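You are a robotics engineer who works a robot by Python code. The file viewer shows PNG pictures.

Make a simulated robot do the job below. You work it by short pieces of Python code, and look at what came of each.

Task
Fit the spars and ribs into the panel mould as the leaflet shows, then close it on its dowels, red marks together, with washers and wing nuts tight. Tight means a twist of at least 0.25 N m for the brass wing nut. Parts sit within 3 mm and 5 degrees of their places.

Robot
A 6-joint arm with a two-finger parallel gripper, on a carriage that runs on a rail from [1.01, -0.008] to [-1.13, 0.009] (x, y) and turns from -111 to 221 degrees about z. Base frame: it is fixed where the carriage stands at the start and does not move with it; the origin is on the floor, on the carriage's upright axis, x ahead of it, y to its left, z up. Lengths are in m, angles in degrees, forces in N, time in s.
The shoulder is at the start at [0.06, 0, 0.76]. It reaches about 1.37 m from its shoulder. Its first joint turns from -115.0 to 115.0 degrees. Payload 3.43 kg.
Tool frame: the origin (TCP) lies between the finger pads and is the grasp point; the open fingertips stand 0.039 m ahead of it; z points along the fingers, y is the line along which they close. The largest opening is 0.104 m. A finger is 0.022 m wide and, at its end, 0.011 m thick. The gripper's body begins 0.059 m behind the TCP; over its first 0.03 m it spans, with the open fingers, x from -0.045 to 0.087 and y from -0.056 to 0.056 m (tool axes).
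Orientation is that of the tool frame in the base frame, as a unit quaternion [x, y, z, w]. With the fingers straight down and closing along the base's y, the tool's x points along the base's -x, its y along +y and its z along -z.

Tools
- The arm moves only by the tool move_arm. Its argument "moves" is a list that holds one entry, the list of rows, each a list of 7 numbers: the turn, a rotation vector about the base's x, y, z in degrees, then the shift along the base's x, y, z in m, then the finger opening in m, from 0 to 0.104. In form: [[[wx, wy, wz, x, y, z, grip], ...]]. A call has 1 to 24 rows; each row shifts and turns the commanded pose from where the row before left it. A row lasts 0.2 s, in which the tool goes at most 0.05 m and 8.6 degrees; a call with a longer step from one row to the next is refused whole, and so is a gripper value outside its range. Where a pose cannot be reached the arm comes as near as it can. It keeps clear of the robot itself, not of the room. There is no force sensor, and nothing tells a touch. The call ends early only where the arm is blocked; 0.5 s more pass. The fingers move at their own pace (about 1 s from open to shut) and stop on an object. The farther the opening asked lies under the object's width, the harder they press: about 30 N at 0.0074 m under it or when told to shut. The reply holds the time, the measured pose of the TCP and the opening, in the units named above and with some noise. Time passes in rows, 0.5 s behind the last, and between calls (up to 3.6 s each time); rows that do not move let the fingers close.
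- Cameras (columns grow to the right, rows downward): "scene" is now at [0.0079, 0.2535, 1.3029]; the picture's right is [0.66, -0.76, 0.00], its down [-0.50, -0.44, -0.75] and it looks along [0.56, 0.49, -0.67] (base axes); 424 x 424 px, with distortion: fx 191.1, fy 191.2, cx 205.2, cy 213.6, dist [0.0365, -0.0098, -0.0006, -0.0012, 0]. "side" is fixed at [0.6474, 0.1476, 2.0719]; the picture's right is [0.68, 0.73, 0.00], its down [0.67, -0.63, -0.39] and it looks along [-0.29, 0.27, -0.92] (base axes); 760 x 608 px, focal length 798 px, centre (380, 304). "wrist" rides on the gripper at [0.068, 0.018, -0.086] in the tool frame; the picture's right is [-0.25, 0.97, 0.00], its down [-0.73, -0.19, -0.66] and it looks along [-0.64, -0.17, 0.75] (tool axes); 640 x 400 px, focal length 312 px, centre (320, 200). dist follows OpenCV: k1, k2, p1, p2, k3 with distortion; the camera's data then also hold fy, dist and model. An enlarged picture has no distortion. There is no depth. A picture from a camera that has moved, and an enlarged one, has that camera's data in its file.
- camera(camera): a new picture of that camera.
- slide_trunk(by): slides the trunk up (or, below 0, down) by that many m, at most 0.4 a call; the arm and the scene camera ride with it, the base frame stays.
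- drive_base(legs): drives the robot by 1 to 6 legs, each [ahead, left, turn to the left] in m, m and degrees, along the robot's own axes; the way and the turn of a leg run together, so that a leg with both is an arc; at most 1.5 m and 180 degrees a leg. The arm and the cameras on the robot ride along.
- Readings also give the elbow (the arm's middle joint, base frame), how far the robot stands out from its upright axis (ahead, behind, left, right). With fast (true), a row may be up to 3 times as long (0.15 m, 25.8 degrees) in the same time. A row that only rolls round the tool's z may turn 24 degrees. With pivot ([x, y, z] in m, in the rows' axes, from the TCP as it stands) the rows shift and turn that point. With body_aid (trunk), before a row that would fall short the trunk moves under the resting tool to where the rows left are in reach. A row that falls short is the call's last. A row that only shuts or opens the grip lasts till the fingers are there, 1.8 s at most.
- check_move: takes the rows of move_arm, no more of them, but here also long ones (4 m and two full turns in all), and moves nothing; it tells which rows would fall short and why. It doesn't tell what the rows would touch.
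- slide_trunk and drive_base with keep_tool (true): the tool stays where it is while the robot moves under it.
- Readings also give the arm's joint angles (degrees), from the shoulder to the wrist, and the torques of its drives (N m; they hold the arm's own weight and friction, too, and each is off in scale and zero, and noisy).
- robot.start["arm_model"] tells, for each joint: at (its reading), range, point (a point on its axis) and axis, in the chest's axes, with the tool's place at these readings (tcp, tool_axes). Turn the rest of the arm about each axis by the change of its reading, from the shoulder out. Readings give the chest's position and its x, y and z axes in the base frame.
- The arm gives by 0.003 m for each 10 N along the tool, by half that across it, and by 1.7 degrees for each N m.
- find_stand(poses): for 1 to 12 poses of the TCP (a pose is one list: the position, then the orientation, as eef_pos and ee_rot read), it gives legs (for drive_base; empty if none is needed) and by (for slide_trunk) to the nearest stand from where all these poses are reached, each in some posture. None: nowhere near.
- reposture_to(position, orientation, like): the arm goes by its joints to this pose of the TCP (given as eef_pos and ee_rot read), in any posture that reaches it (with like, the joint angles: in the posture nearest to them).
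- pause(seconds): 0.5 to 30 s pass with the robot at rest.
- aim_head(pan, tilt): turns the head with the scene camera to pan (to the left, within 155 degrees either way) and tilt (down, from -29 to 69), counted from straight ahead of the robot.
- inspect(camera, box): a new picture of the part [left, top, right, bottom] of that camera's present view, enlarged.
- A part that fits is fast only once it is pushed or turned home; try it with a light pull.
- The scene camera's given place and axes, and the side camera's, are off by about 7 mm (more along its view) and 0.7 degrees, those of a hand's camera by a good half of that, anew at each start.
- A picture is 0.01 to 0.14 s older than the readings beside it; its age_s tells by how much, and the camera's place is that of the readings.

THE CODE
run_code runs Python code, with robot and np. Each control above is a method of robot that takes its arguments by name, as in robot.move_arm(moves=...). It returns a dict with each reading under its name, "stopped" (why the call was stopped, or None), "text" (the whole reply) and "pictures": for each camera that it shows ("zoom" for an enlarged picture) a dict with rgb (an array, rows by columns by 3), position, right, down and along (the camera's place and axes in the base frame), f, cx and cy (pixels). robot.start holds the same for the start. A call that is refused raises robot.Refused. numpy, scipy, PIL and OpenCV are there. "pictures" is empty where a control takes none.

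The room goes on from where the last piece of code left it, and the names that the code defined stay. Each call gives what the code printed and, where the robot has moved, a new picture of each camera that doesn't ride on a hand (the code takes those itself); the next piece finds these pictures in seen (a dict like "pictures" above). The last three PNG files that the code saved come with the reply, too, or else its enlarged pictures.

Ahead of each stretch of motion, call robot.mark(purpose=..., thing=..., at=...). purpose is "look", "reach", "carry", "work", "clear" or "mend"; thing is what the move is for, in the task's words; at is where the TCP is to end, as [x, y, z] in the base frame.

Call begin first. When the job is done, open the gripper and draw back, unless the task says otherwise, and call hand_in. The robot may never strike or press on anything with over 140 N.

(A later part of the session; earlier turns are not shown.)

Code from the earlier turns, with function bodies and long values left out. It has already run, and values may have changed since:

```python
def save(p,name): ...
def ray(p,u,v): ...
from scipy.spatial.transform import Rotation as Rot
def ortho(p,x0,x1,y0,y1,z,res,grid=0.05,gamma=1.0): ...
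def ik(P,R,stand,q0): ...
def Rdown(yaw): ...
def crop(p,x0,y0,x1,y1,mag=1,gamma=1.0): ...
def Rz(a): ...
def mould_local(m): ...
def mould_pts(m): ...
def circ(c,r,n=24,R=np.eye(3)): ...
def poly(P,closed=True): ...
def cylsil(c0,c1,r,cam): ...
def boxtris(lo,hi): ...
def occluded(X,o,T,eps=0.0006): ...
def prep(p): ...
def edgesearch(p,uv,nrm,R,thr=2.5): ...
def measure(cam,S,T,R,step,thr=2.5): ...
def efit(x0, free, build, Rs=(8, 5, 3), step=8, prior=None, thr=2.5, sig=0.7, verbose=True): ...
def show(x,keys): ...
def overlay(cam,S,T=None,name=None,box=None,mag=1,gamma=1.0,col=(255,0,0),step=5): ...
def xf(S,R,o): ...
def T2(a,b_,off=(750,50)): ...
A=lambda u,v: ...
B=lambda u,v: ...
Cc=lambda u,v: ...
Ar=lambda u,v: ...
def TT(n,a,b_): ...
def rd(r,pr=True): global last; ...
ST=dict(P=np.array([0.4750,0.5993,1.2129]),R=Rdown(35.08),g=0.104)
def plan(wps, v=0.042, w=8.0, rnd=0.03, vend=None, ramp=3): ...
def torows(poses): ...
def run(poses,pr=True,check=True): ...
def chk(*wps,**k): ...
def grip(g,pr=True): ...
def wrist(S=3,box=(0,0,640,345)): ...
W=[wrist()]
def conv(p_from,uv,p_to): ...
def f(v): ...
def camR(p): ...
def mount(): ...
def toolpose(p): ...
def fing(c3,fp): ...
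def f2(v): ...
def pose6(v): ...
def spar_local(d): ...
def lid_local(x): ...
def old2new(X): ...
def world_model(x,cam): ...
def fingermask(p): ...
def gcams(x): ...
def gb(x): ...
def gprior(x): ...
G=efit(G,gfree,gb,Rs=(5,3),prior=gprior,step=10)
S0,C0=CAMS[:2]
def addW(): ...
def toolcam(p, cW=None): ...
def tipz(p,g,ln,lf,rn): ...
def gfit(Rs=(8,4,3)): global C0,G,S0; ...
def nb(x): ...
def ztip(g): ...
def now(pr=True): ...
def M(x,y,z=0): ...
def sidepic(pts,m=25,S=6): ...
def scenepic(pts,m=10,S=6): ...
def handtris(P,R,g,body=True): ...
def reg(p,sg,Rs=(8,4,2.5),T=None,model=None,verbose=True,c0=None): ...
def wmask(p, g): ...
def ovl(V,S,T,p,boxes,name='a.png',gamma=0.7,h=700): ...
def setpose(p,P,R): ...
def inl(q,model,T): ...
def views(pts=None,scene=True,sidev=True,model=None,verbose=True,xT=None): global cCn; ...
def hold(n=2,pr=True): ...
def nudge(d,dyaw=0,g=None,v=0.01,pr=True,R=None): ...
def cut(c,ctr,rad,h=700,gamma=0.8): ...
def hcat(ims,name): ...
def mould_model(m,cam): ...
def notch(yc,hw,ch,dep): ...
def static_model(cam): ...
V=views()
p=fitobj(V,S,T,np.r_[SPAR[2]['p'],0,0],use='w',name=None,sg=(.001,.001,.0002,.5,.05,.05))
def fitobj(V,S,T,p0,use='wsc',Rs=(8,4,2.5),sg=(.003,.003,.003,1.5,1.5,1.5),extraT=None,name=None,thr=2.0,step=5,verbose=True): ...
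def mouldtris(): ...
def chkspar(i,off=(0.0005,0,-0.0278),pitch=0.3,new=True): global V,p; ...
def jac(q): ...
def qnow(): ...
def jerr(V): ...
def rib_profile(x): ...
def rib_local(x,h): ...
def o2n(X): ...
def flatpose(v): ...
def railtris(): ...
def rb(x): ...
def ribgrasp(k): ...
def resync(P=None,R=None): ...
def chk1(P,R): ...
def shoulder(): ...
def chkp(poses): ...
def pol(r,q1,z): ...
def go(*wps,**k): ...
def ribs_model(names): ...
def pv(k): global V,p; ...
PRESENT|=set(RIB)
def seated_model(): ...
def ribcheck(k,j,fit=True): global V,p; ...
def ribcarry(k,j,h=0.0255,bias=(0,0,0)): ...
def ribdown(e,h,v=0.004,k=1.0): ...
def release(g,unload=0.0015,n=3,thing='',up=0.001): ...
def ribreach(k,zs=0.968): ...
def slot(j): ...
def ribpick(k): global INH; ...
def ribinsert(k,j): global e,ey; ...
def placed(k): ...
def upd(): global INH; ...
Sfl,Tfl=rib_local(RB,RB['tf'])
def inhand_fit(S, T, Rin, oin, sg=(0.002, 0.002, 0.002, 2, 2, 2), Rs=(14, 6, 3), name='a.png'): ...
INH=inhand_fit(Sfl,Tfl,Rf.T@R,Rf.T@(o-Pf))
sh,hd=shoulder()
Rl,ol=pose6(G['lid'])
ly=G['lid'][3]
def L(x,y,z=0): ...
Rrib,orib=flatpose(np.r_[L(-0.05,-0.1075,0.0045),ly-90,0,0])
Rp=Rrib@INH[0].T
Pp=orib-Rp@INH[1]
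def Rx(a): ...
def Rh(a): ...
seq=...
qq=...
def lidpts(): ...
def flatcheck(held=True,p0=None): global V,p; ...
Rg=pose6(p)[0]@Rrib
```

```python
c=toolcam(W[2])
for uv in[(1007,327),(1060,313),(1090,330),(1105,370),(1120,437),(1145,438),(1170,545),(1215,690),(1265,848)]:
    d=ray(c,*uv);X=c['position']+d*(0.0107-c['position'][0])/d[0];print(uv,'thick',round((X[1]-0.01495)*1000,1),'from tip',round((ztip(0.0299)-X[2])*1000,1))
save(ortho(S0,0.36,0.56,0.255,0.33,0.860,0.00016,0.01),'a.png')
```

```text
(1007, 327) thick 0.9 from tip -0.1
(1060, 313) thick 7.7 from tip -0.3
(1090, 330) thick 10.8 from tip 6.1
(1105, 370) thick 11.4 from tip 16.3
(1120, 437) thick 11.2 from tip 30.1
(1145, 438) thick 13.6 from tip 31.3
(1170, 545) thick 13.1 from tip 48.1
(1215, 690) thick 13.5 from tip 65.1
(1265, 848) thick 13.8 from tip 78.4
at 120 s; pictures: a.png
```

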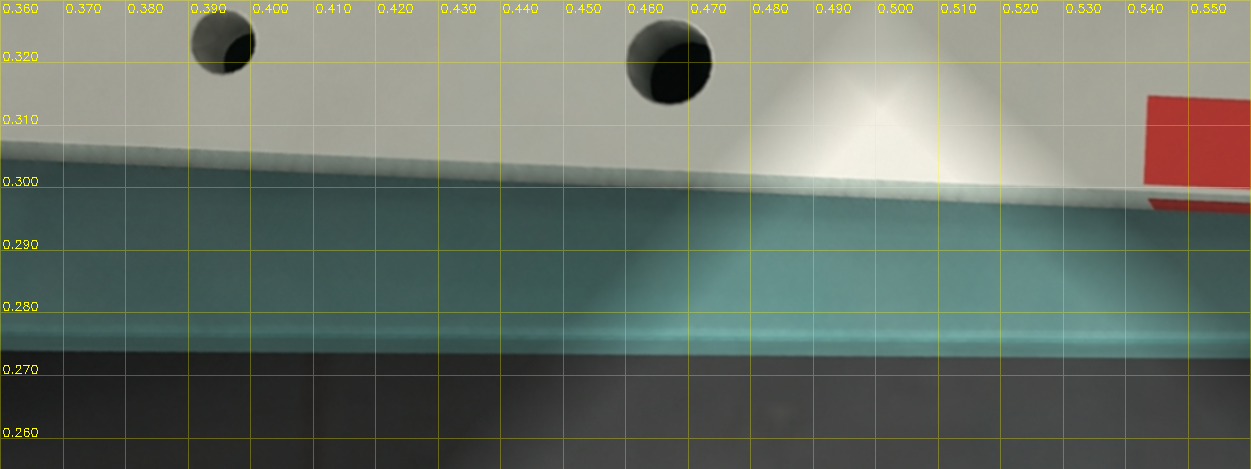

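```python
def handtris(P,R,g,body=True):
    zt=ztip(g)+0.0008;T=[]
    for s_ in(-1,1):
        ys=sorted([s_*(g/2-0.0003),s_*(g/2+0.0122)]);T.append(boxtris((-.0118,ys[0],zt-0.032),(.0118,ys[1],zt)))
        ys=sorted([s_*(g/2-0.0003),s_*(g/2+0.0148)]);T.append(boxtris((-.0122,ys[0],-0.06),(.0122,ys[1],zt-0.029)))
    if body:
        T+=[boxtris((-.028,-.06,-.11),(.028,.06,-.057)),boxtris((-.048,-.02,-.11),(0,.02,-.06)),boxtris((0.03,-0.002,-.125),(.09,.038,-.066)),boxtris((-.045,-.045,-.27),(.045,.045,-.11))]
    return xf(np.concatenate(T),R,P)
ctr=L(-0.058,-0.108,0.0045)
robot.mark(purpose='reach',thing='foam rib',at=[float(a) for a in L(-0.058,-0.1325,0.0045)])
wps=[(ST['P']+[0,0,0.022],None,None,0.015)]+[(ctr-0.056*Rh(a)[:,2]+Rl@[-0.018*max(0,1-a/45),0,0],Rh(a),0.019) for a in range(8,91,8)][:-1]+[(ctr-0.052*Rh(90)[:,2],Rh(90),0.019)]
go(*wps,v=0.02,w=7.0,rnd=0.004)
PRESENT.discard('fl')
e=flatcheck(False,(Rrib,orib+Rl@[0.0005,0,0]))
print('tool in lid frame',Rl.T@(V['P']-ol),Rot.from_matrix(V['R']@Rh(90).T).as_rotvec(degrees=True))
overlay(V['w'],np.concatenate([static_model(V['w']),xf(xf(Sfl,Rrib,0),*pose6(p))]),V['w']['T'],'b.png',mag=0.7);
```

```text
t 123.7 rows 17 stop None cmd [0.4547 0.2504 0.8882] err mm [1.  0.3 1. ] deg [-0.   -0.16 -0.06] gap 0.0188 
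   q [20.0, 51.1, 0.0, 117.5, 93.4, 89.3, -78.7] tq [4.15, -61.45, 1.47, -0.42, -0.1, 0.75, 0.07] chest z 0.9338
seen-cmd [ 0.93 -0.04 -0.66] [ 0.13 -0.1   0.03] guess off [ 0.5 -0.   0. ]
n [262, 394, 74] med [0.52, 0.14, 0.21]
pose [ 0.466   0.3027  0.8878  0.1307 -0.0348  0.2399] sd mm [0.08 0.09 0.11] [0.02 0.1  0.09] slack mm [array([-0.29, -0.52,  0.09]), array([ 0.22,  0.32, -0.03]), array([-0.08,  0.14, -0.09])]
off (lid axes) mm [ 1.    0.3  -0.47] ang [ 0.13 -0.03  0.24]
tool in lid frame [-0.0571 -0.16    0.0038] [ 0.1284 -0.0984  0.0309]
at 124 s; pictures: scene, side, a.png, b.png
```

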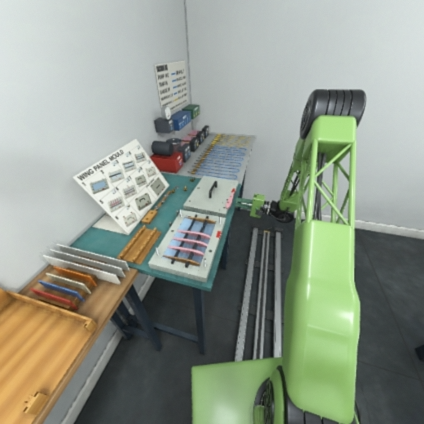

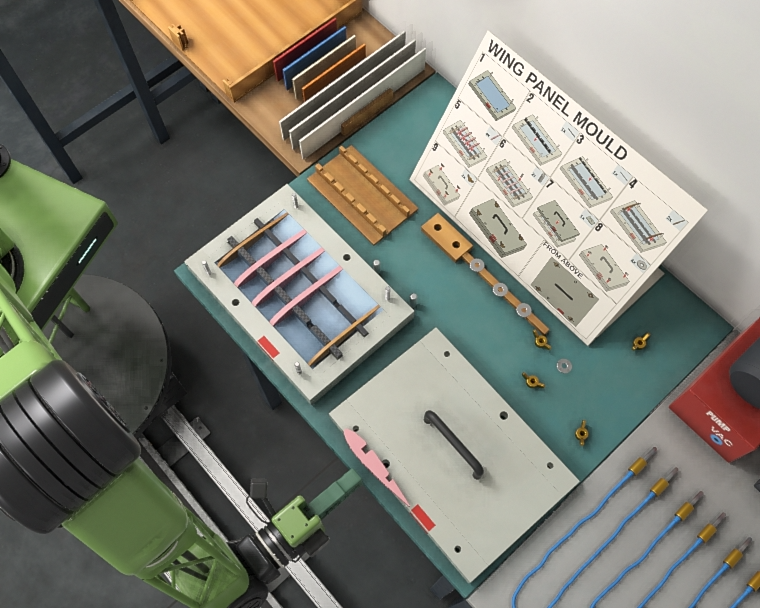

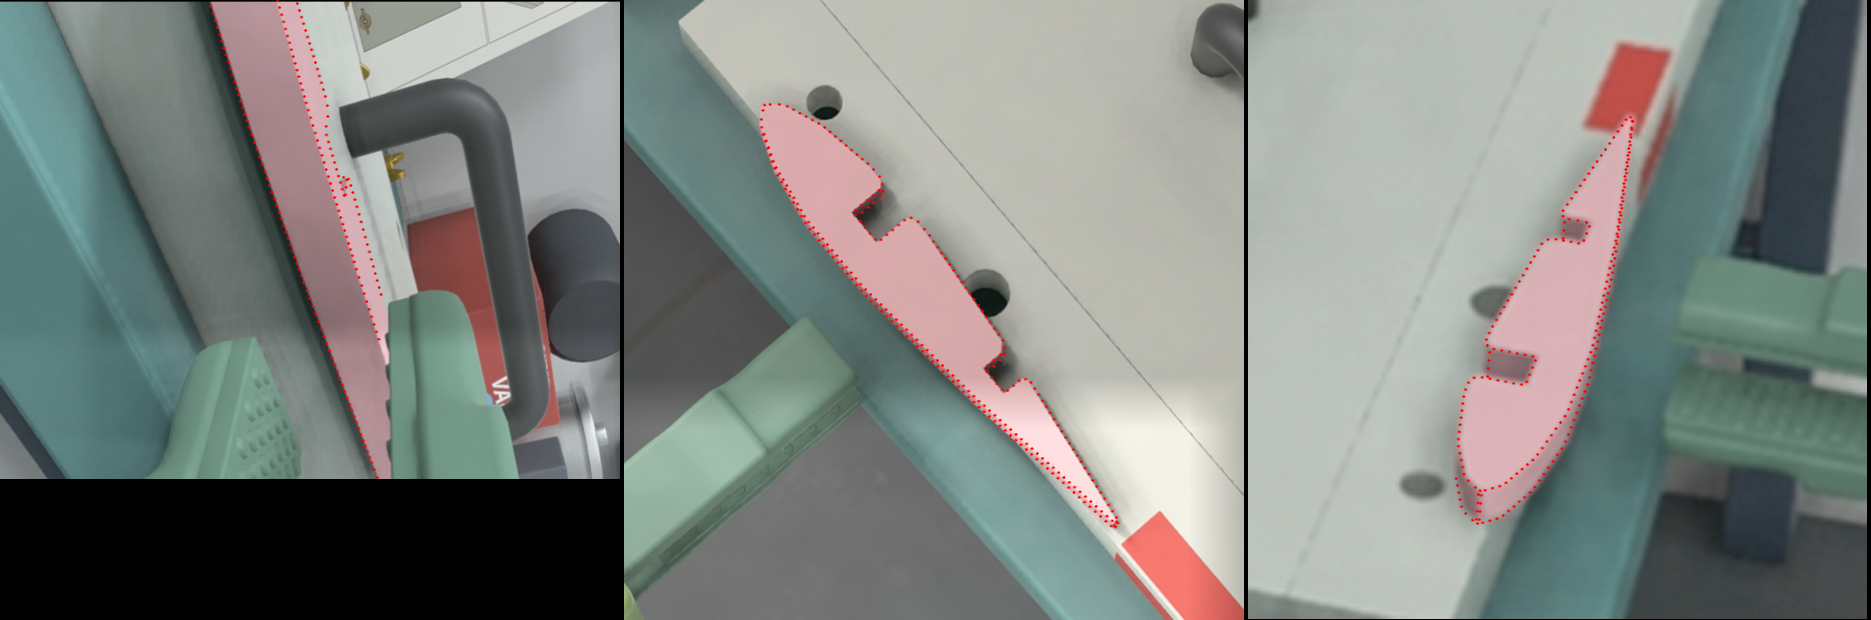

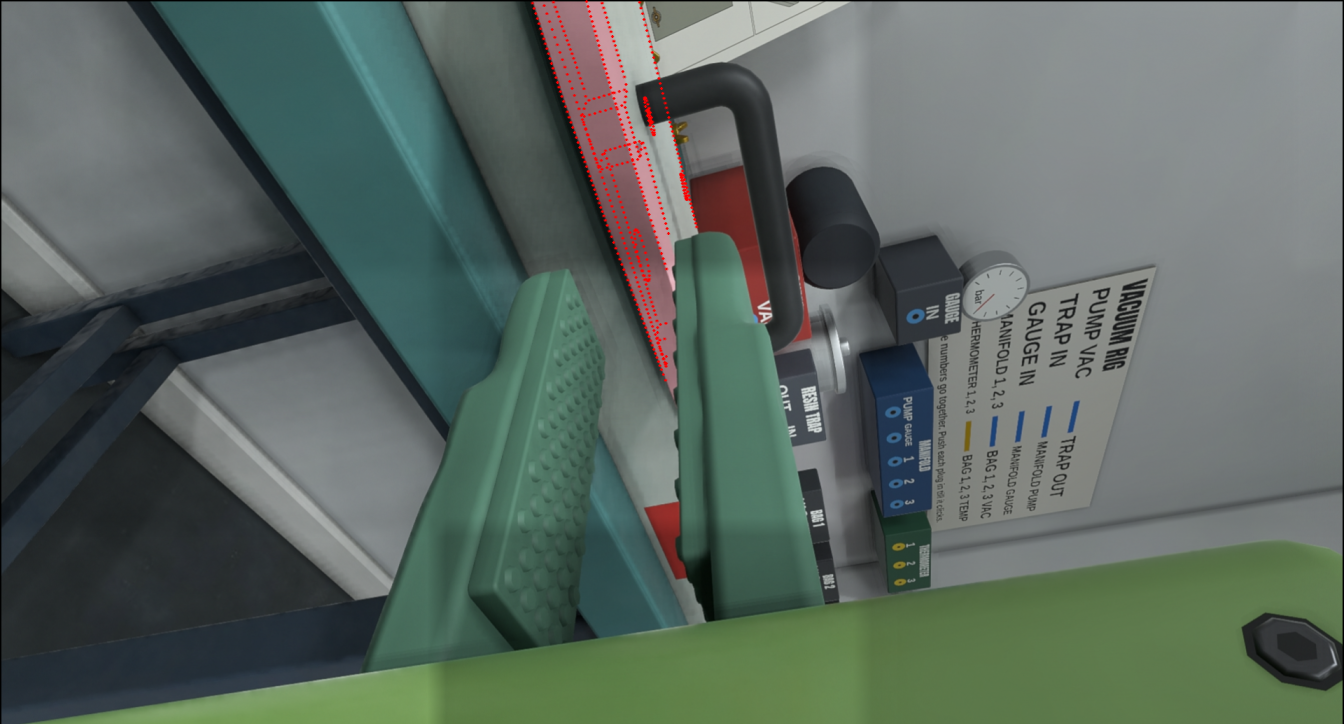

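```python
go((ST['P']+Rl@[0,0.0235,0.0006],None,0.015),v=0.008)
def tipmodel(g):
    zt=ztip(g);S=[]
    for s_ in(-1,1):
        y=s_*(g/2+0.001);y2=s_*(g/2+0.008)
        S.append(poly([(-.0107,y,zt-0.02),(-.0107,y,zt),(.0107,y,zt),(.0107,y,zt-0.02)],False));S.append(np.array([[(-.009,y2,zt),(.009,y2,zt)]]))
    return np.concatenate(S)
e=flatcheck(False,(Rrib,orib+Rl@[0.0008,0.0002,0]))
print('tool in lid frame',Rl.T@(V['P']-ol),'tip y',(Rl.T@(V['P']-ol))[1]+ztip(0.015))
S_=np.concatenate([xf(tipmodel(0.015),V['R'],V['P']),xf(lid_local(G),Rl,ol)])
hcat([overlay(cut(V['s'],ctr,0.025),S_,step=10),overlay(cut(V['c'],ctr,0.025),S_,step=10)],'b.png')
```

```text
t 125.2 rows 5 stop None cmd [0.4557 0.2738 0.8888] err mm [-0.1  1.9 -0.8] deg [ 0.08 -0.08  0.02] gap 0.0148 
   q [18.1, 51.1, 0.0, 117.3, 95.3, 89.0, -78.4] tq [4.6, -62.46, -0.16, 0.71, 0.11, 0.79, 0.18] chest z 0.9338
seen-cmd [-0.02 -0.23 -0.95] [ 0.07 -0.08 -0.02] guess off [0.8 0.2 0. ]
n [286, 352, 66] med [0.43, 0.18, 0.26]
pose [ 0.4657  0.3029  0.8875  0.1057 -0.1409  0.2599] sd mm [0.08 0.08 0.11] [0.03 0.1  0.1 ] slack mm [array([ 0.04, -0.77,  0.1 ]), array([0.03, 0.46, 0.01]), array([-0.24,  0.26, -0.27])]
off (lid axes) mm [ 0.73  0.47 -0.76] ang [ 0.11 -0.14  0.26]
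tool in lid frame [-0.058  -0.1367  0.0041] tip y -0.11420018580156091
at 125 s; pictures: scene, side, a.png, b.png
```

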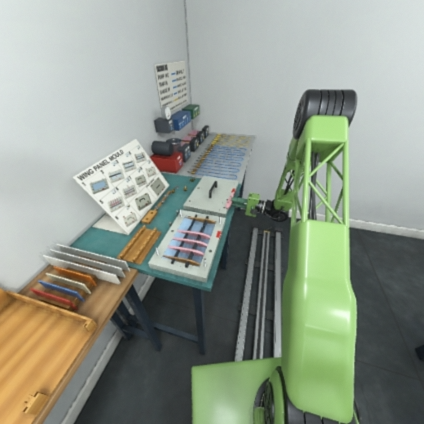

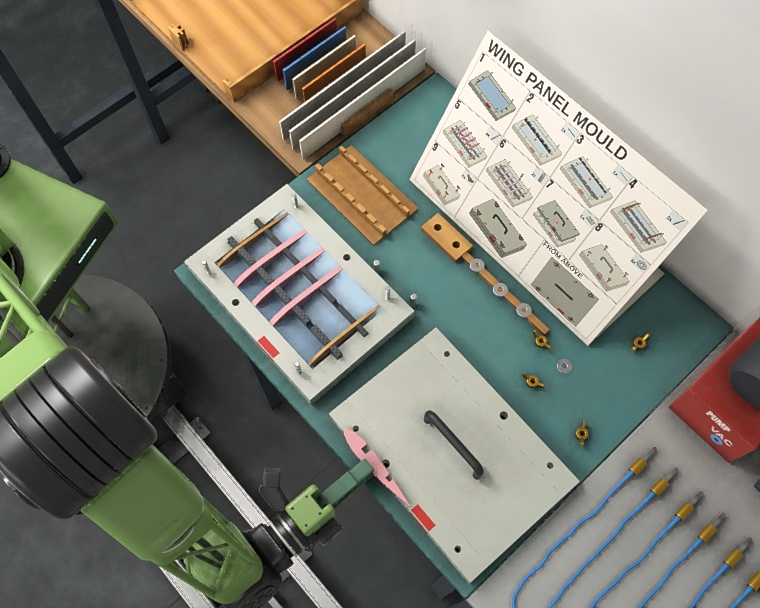

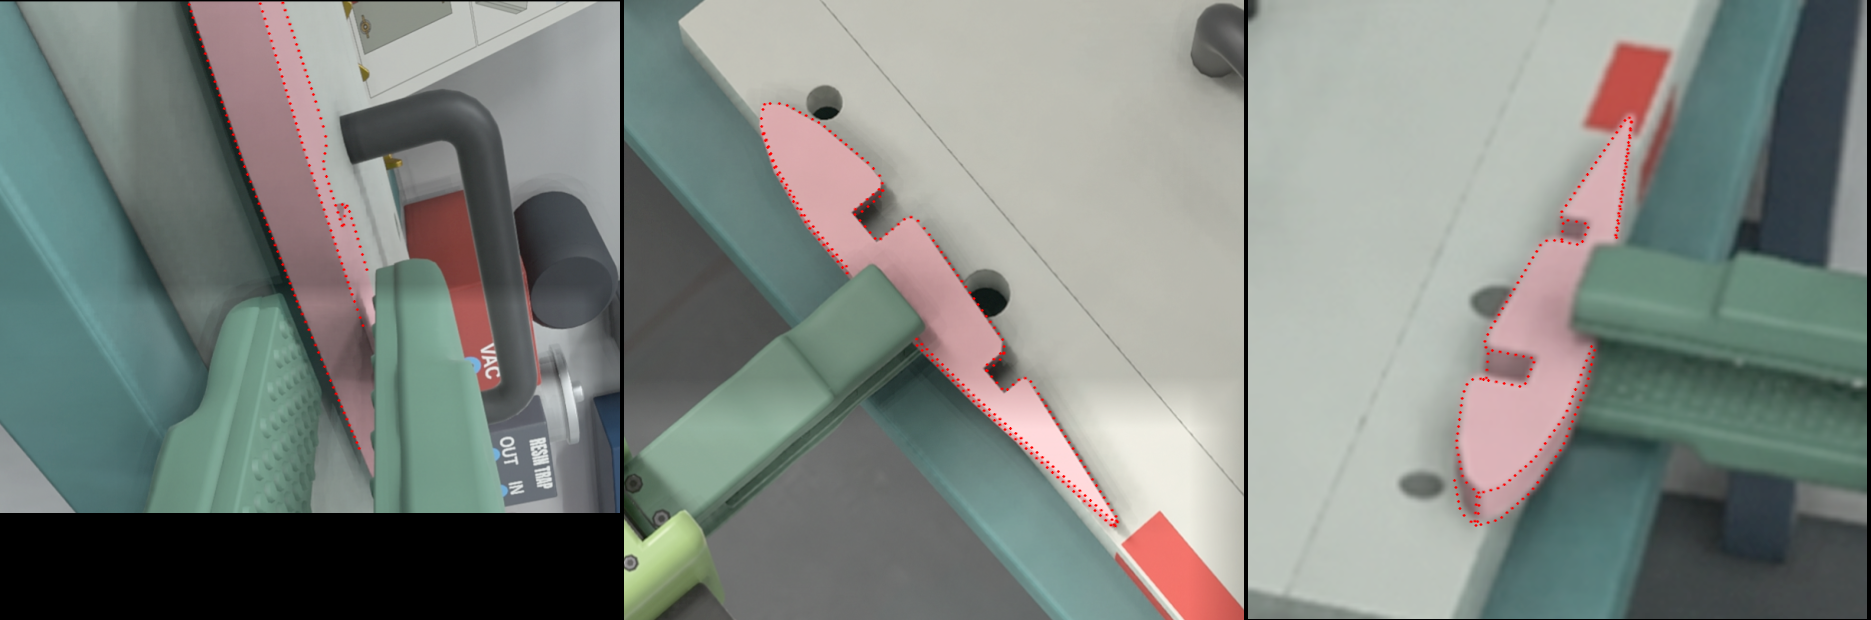

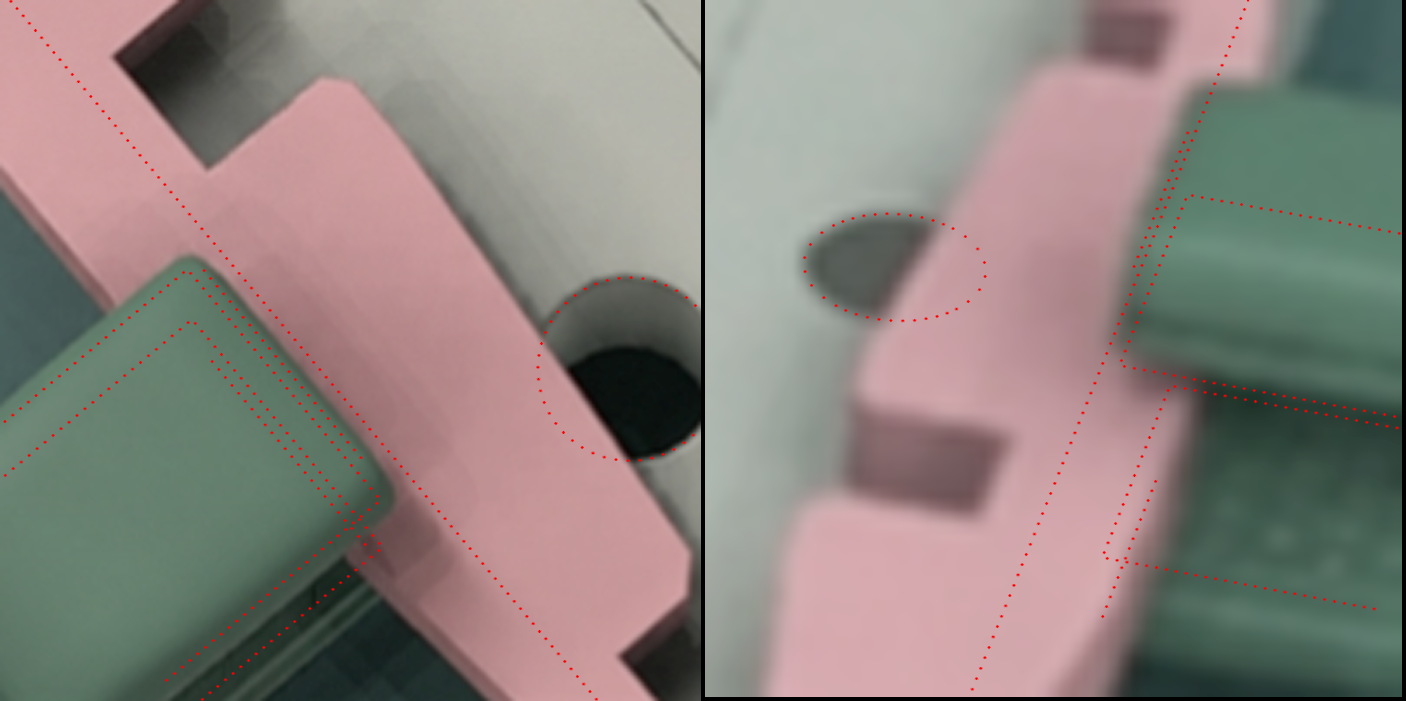

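```python
P0=ST['P'].copy();d=Rl@[0,1,0]
run([(P0+d*0.0012,ST['R'],0.015),(P0+d*0.0024,ST['R'],0.015),(P0+d*0.003,ST['R'],0.004),(P0+d*0.0036,ST['R'],0.004),(P0+d*0.0036,ST['R'],0.004)])
e=flatcheck(False,(Rrib,orib+Rl@[0.0008,0.0002,0]))
Rg=pose6(p)[0]@Rrib;INH=(V['R'].T@Rg,V['R'].T@(p[:3]-V['P']));print('in hand',INH[1]*1000,Rot.from_matrix(Rdown(90)@INH[0]).as_rotvec(degrees=True))
```

```text
t 126.6 rows 5 stop None cmd [0.4559 0.2774 0.8888] err mm [ 0.8 -0.1  1. ] deg [ 0.08 -0.08  0.02] gap 0.0094 
   q [17.8, 51.1, 0.0, 117.2, 95.6, 88.9, -78.4] tq [4.78, -62.89, 1.11, -0.29, -0.14, 0.65, 0.14] chest z 0.9338
seen-cmd [0.04 0.4  0.35] [0.12 0.07 0.12] guess off [0.8 0.2 0. ]
n [84, 222, 62] med [0.28, 0.52, 0.64]
pose [ 0.4655  0.3039  0.8888 -0.3982 -0.0063  2.0551] sd mm [0.1  0.1  0.13] [0.03 0.11 0.23] slack mm [array([ 0.08, -0.  ,  0.15]), array([-0.01,  0.1 , -0.03]), array([-0.17, -0.43, -0.33])]
off (lid axes) mm [0.45 1.47 0.58] ang [-0.4  -0.01  2.06]
in hand [-8.4868 -0.4045 26.4537] [0.5154 1.9379 0.0045]
at 127 s; pictures: scene, side, a.png
```

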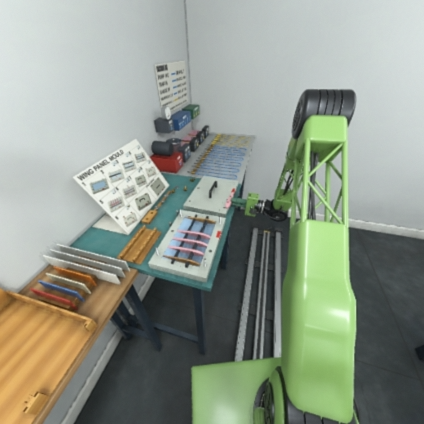

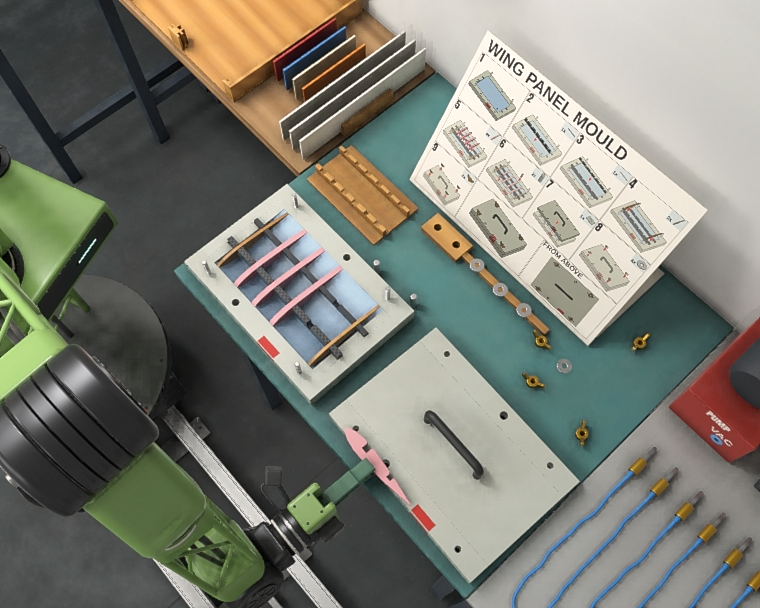

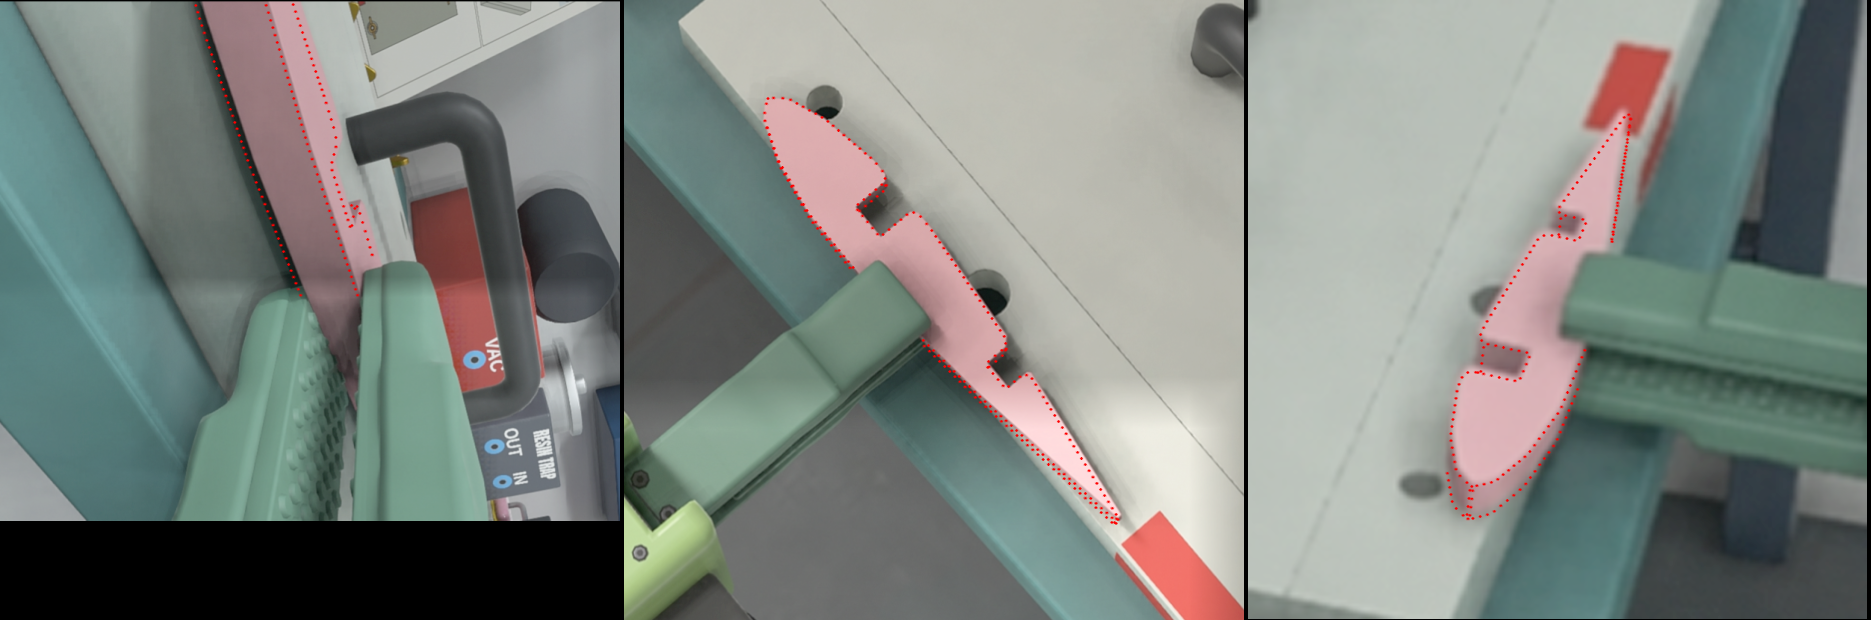

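```python
o,yaw=slot(4);R=Rdown(90+yaw)
Pt=o-R@[-0.0085,0,0.0262]
robot.mark(purpose='carry',thing='foam rib',at=[float(a) for a in Pt])
go((ST['P']+[0,-0.005,0.012],None,None,0.008),(ST['P']+[-0.005,-0.005,0.055],Rh(70)),([0.37,0.325,0.99],Rdown(0)),([Pt[0],Pt[1],0.985],R),(Pt+[0,0,0.029],None,None,0.02),rnd=0.03,w=7.5)
Ri=Rdown(90).T
INH=inhand_fit(Sfl,Tfl,Ri,np.array([-0.0085,0,0.0262]),sg=(.001,.0005,.001,1,1,1),name='b.png');print(INH[1]*1000,Rot.from_matrix(Rdown(90)@INH[0]).as_rotvec(degrees=True))
e,ey=ribcheck('fl',4)
```

```text
t 130.1 rows 15 stop None cmd [0.3681 0.3254 0.9868] err mm [ 1.1 -1.9  1. ] deg [ 0.23 -0.11  0.04] gap 0.0094 
   q [-4.6, 27.6, 0.0, 112.2, 0.2, 40.1, 24.7] tq [3.75, -46.88, 0.62, -6.46, -0.21, -0.4, 0.09] chest z 0.9338
t 133.5 rows 15 stop None cmd [0.2305 0.3988 0.9451] err mm [-0.1  0.4  0.4] deg [ 0.    0.16 -0.26] gap 0.0094 
   q [-16.5, 25.8, 0.0, 123.7, 0.0, 30.5, -51.9] tq [4.68, -44.83, 0.95, -4.07, -0.41, -0.5, 0.19] chest z 0.9338
n [242] med [0.09]
pose [-0.0081  0.0003  0.0282 -0.0215 -0.3419 -3.3085] sd mm [0.14 0.13 0.28] [0.13 0.34 0.12] slack mm [array([-0.01, -0.02, -0.03])]
[-8.1238  0.2996 28.2139] [0.3412 3.3086 0.0314]
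seen-cmd [ 0.85 -2.08  0.76] jerr [ 0.3  -0.1   0.07  0.56 -0.03 -0.46] 
by hand: off mm [ 0.54 -2.33 27.79] ang [-0.26  3.43  0.6 ]
n [241, 165, 110] med [0.12, 0.16, 0.17]
pose [ 0.231   0.4054  0.9177 -0.6523  3.498   0.09  ] sd mm [0.08 0.08 0.13] [0.03 0.09 0.07] slack mm [array([-0.12,  0.31,  0.25]), array([ 0.16, -0.22, -0.1 ]), array([-0.28, -0.02, -0.29])]
by fit : off mm [ 0.42 -1.97 27.88] ang [-0.34  3.5   0.09]
at 133 s; pictures: scene, side, b.png, a.png
```

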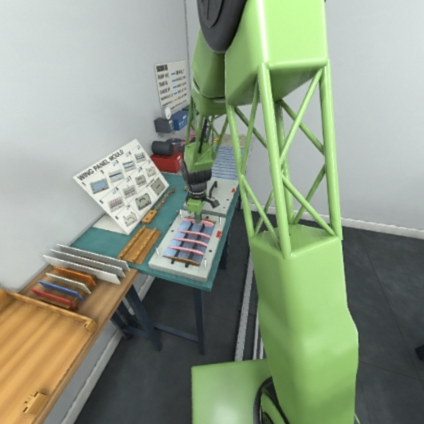

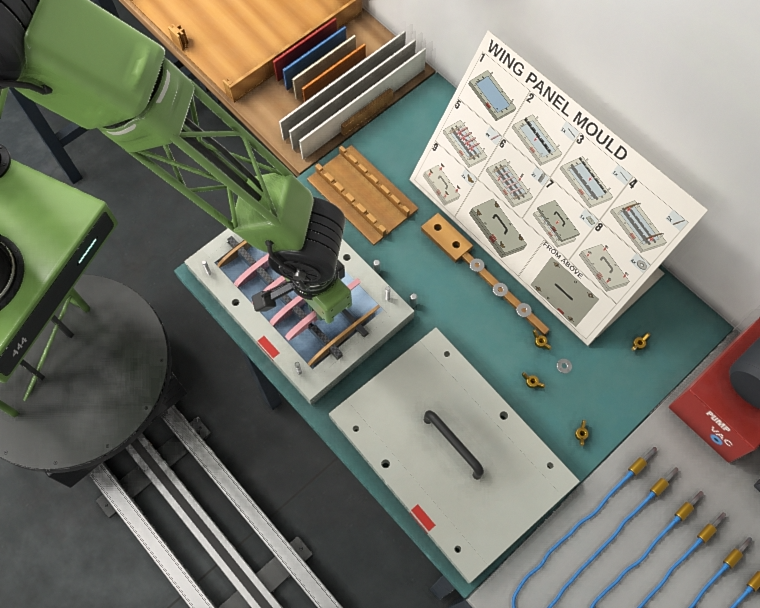

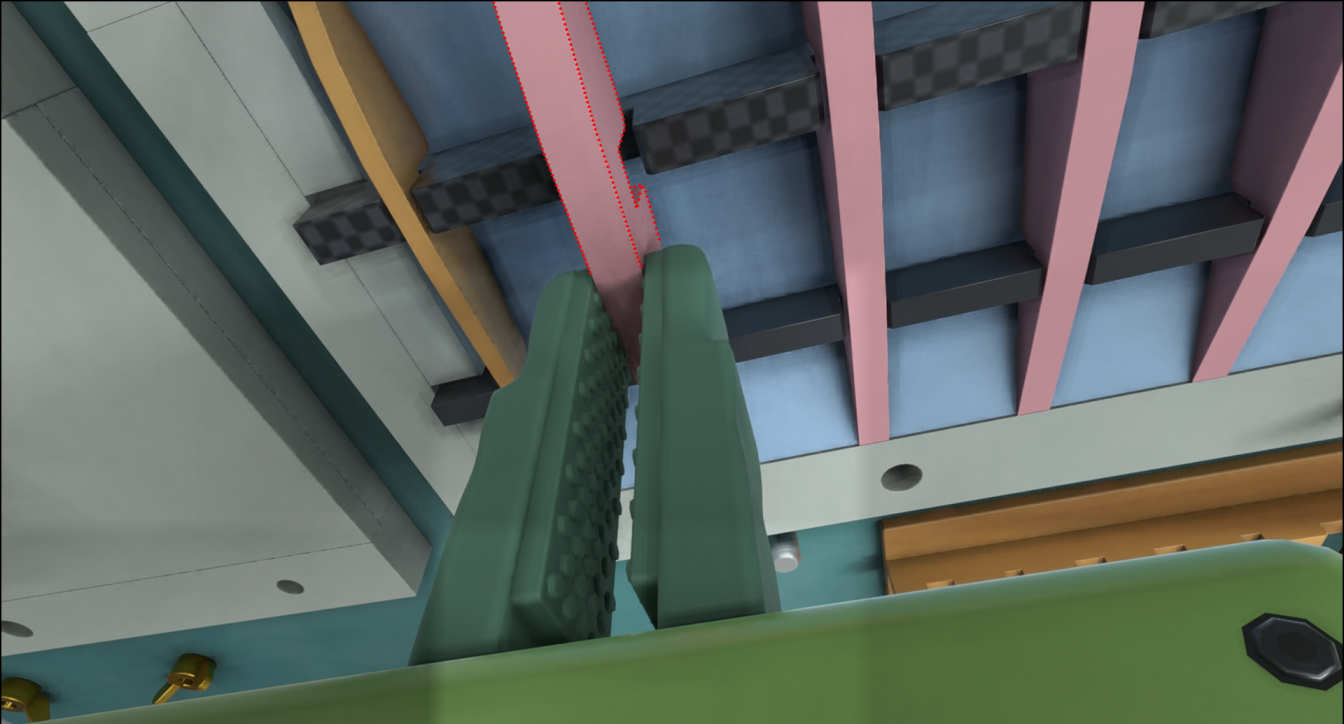

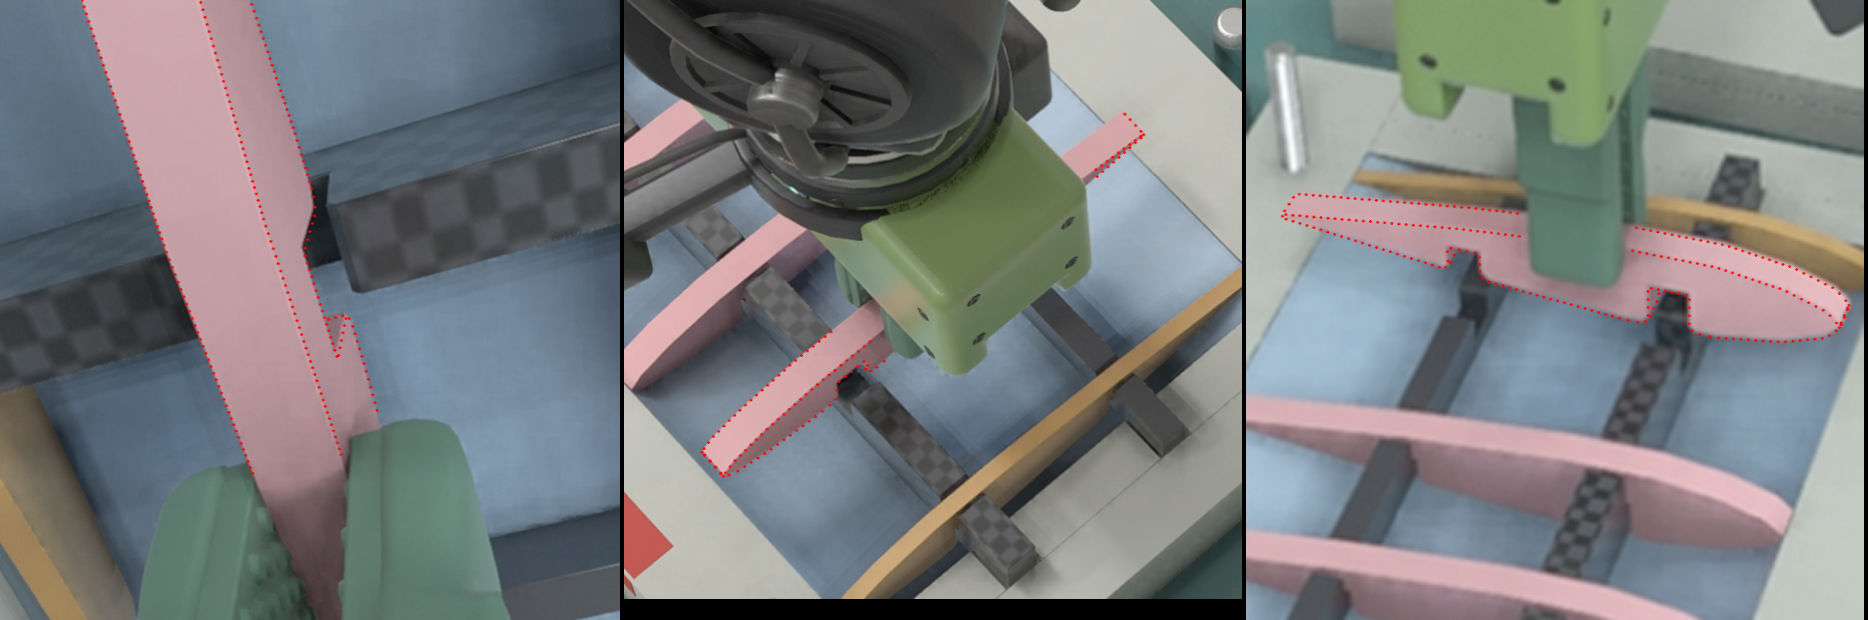

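```python
upd()
Rc=pose6(np.r_[0,0,0,yaw,0,0])[0]@pose6(p)[0].T
Pn=ST['P']+(Rc-np.eye(3))@(V['P']-p[:3])+np.array([-e[0],-e[1]*0.75,0])
go((Pn+[0,0,-0.003],Rc@ST['R']),(Pn+[0,0,0.0145-e[2]],),v=0.004,w=2,rnd=0.001)
e,ey=ribcheck('fl',4)
```

```text
t 135.1 rows 7 stop None cmd [0.2284 0.4004 0.9317] err mm [-0.  -0.8  1.3] deg [ 0.19  0.17 -0.11] gap 0.0094 
   q [-17.5, 26.3, 0.0, 125.7, -5.0, 25.5, -46.9] tq [4.23, -44.29, 1.18, -4.62, -0.33, -0.63, 0.15] chest z 0.9338
seen-cmd [ 0.19 -1.82  0.72] jerr [ 0.27 -0.13  0.15  0.84 -0.18 -0.84] 
by hand: off mm [-0.68 -0.18 14.47] ang [0.13 0.   0.09]
n [234, 181, 103] med [0.14, 0.19, 0.2]
pose [ 0.2299  0.4069  0.9044 -0.2087 -0.005   0.0662] sd mm [0.08 0.08 0.13] [0.03 0.09 0.07] slack mm [array([-0.12,  0.11,  0.18]), array([ 0.16, -0.07, -0.06]), array([-0.29,  0.02, -0.28])]
by fit : off mm [-0.66 -0.41 14.49] ang [ 0.1  -0.    0.07]
at 135 s; pictures: scene, side, a.png
```

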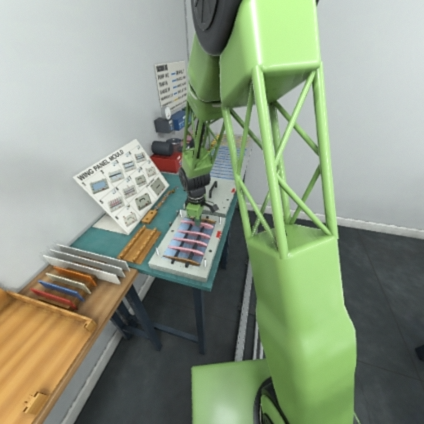

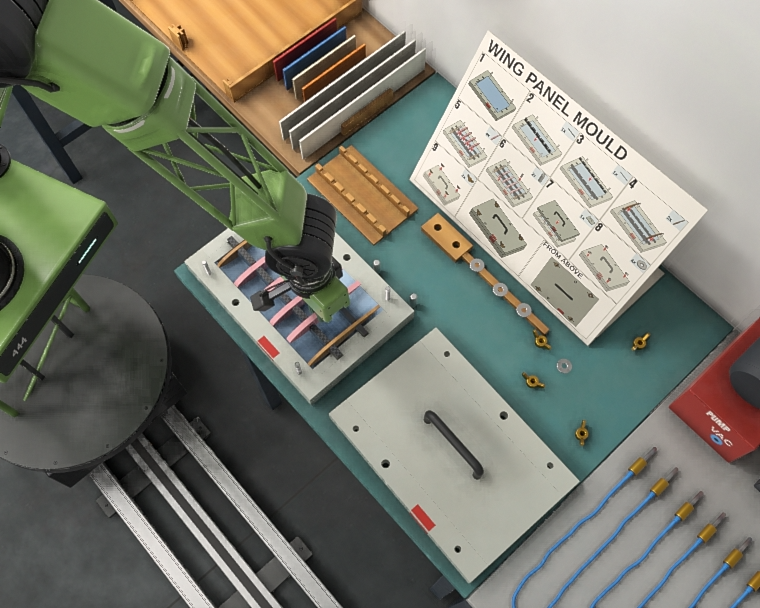

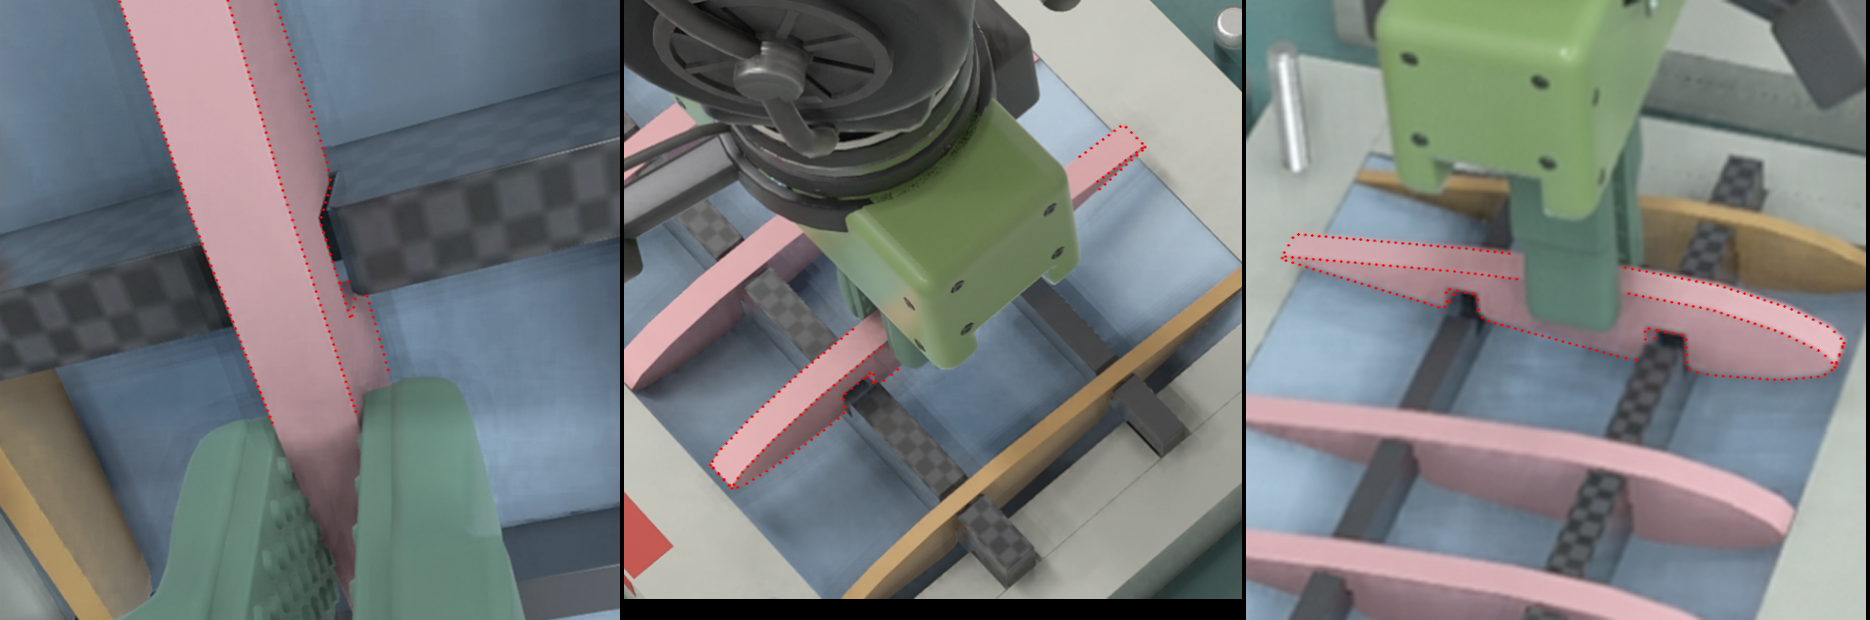

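```python
upd()
robot.mark(purpose='work',thing='foam rib',at=[0.229,0.4,0.917])
d=np.array([0.00036,0.00028,0.004-e[2]])
go((ST['P']+d*[1,1,0.2],),(ST['P']+d,),v=0.0025,rnd=0.001)
e,ey=ribcheck('fl',4)
if abs(e[2]-0.004)<0.002 and np.abs(p[4:]).max()<1.0:
    upd();nudge([0,0,-e[2]-0.0018],v=0.0025);e,ey=ribcheck('fl',4)
```

```text
t 136.7 rows 7 stop None cmd [0.2288 0.4007 0.9212] err mm [-0.7  1.3 -0.5] deg [ 0.19  0.17 -0.11] gap 0.0094 
   q [-17.6, 27.2, 0.0, 126.1, -5.2, 24.2, -46.6] tq [4.04, -45.5, 1.13, -3.87, -0.46, -0.5, 0.14] chest z 0.9338
seen-cmd [ 0.28 -1.25 -0.3 ] jerr [ 0.23 -0.03  0.15  0.83 -0.3  -0.71] 
by hand: off mm [-0.19  0.43  2.98] ang [ 0.02 -0.03  0.08]
n [206, 164, 91] med [0.12, 0.14, 0.22]
pose [ 0.2304  0.4079  0.8929 -0.2071 -0.1185  0.0485] sd mm [0.08 0.09 0.13] [0.03 0.09 0.07] slack mm [array([-0.11,  0.18,  0.18]), array([ 0.15, -0.14, -0.06]), array([-0.31,  0.03, -0.27])]
by fit : off mm [-0.17  0.57  3.03] ang [ 0.1  -0.12  0.05]
t 137.6 rows 4 stop None cmd [0.2288 0.4007 0.9164] err mm [1.1 0.  2.3] deg [ 0.28  0.09 -0.11] gap 0.0094 
   q [-17.5, 27.5, 0.0, 126.2, -5.1, 23.7, -46.7] tq [5.38, -44.25, 1.11, -3.65, -0.28, -0.56, 0.08] chest z 0.9338
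seen-cmd [ 0.25 -1.33  1.24] jerr [ 0.26 -0.18  0.14  0.99 -0.26 -0.88] 
by hand: off mm [-0.17  0.54 -0.25] ang [ 0.1  -0.16  0.15]
n [202, 167, 91] med [0.11, 0.14, 0.18]
pose [ 0.2305  0.408   0.8896 -0.1233 -0.6349  0.3377] sd mm [0.08 0.09 0.13] [0.03 0.09 0.07] slack mm [array([-0.13,  0.1 ,  0.18]), array([ 0.16, -0.07, -0.05]), array([-0.3 , -0.03, -0.28])]
by fit : off mm [-0.11  0.69 -0.23] ang [ 0.19 -0.63  0.34]
at 138 s; pictures: scene, side, a.png
```

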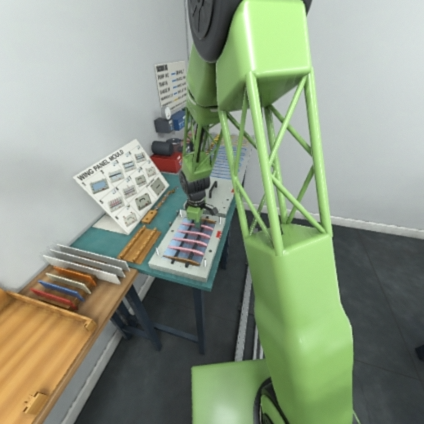

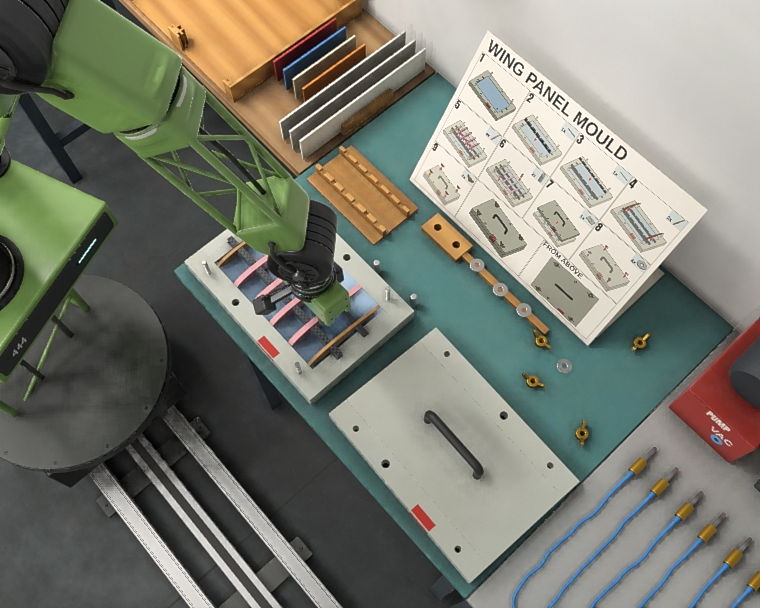

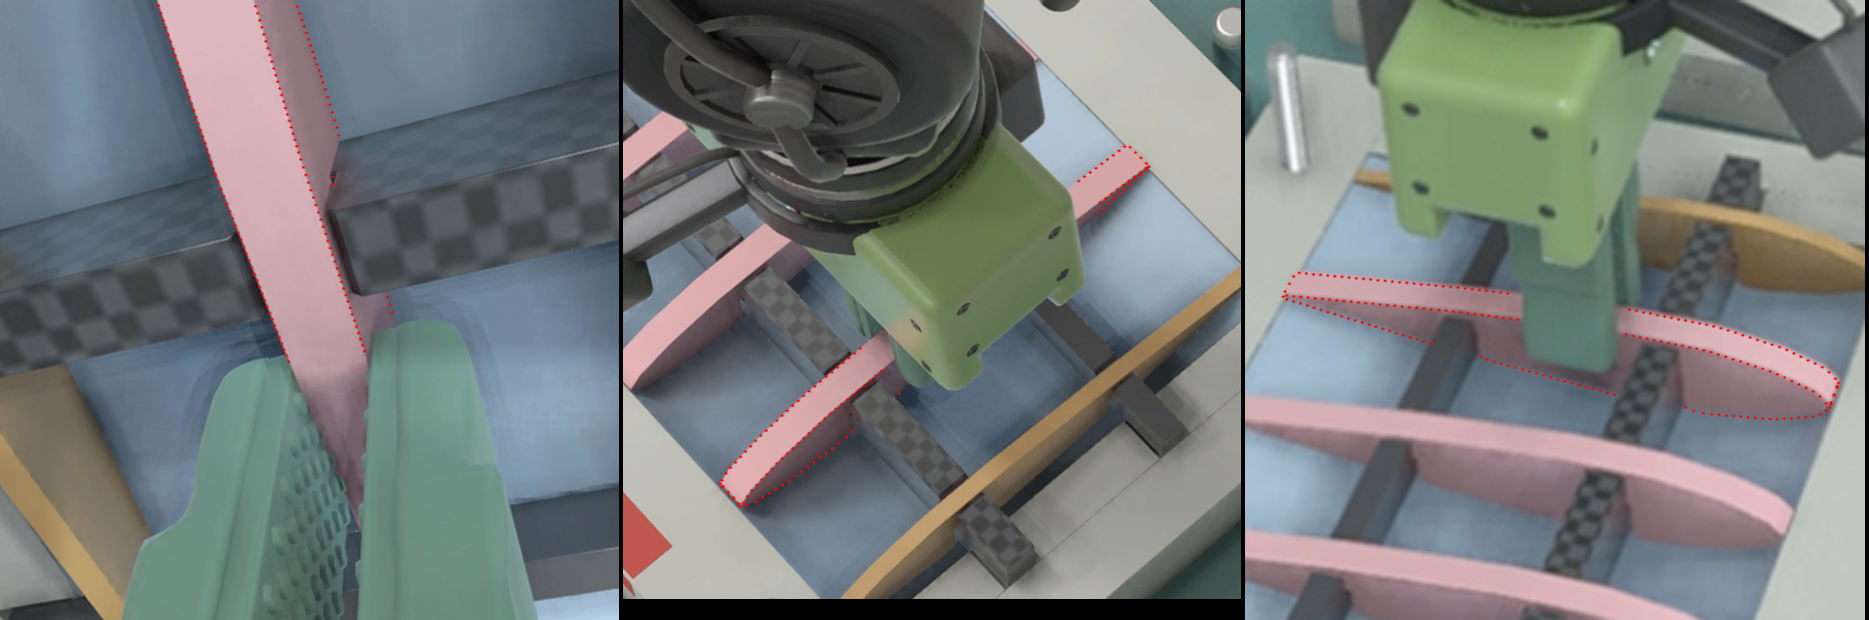

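```python
import types
placed('fl')
release(0.017,thing='foam rib')
go((ST['P']+[0,0,0.02],None,0.017,0.012),((0.2288,0.42,0.985),Rdown(90),0.03,0.03))
Ss,Ts=seated_model()
ps=sidepic([M(a,b_,0) for a in(-.17,.17) for b_ in(-.12,.14)],5)
pw=wrist()
save(ps,'a.png');save(crop(pw,0,0,1920,1035,0.8),'b.png')
```

```text
t 138.8 rows 4 stop None cmd [0.2288 0.4007 0.9189] err mm [ 0.3 -0.3 -0.3] deg [-0.13  0.01 -0.2 ] gap 0.0167 
   q [-17.7, 27.4, 0.0, 126.2, -6.1, 24.1, -45.6] tq [4.88, -45.4, 0.81, -4.12, -0.38, -0.57, 0.21] chest z 0.9338
t 140.6 rows 6 stop None cmd [0.2288 0.42   0.985 ] err mm [-0.2  0.4  1.4] deg [-0.08 -0.08 -0.16] gap 0.0301 
   q [-18.4, 23.7, 0.0, 120.5, -0.3, 35.9, -50.2] tq [5.15, -42.49, 0.53, -5.92, -0.26, -0.51, 0.13] chest z 0.9338
at 141 s; pictures: scene, side, a.png, b.png
```

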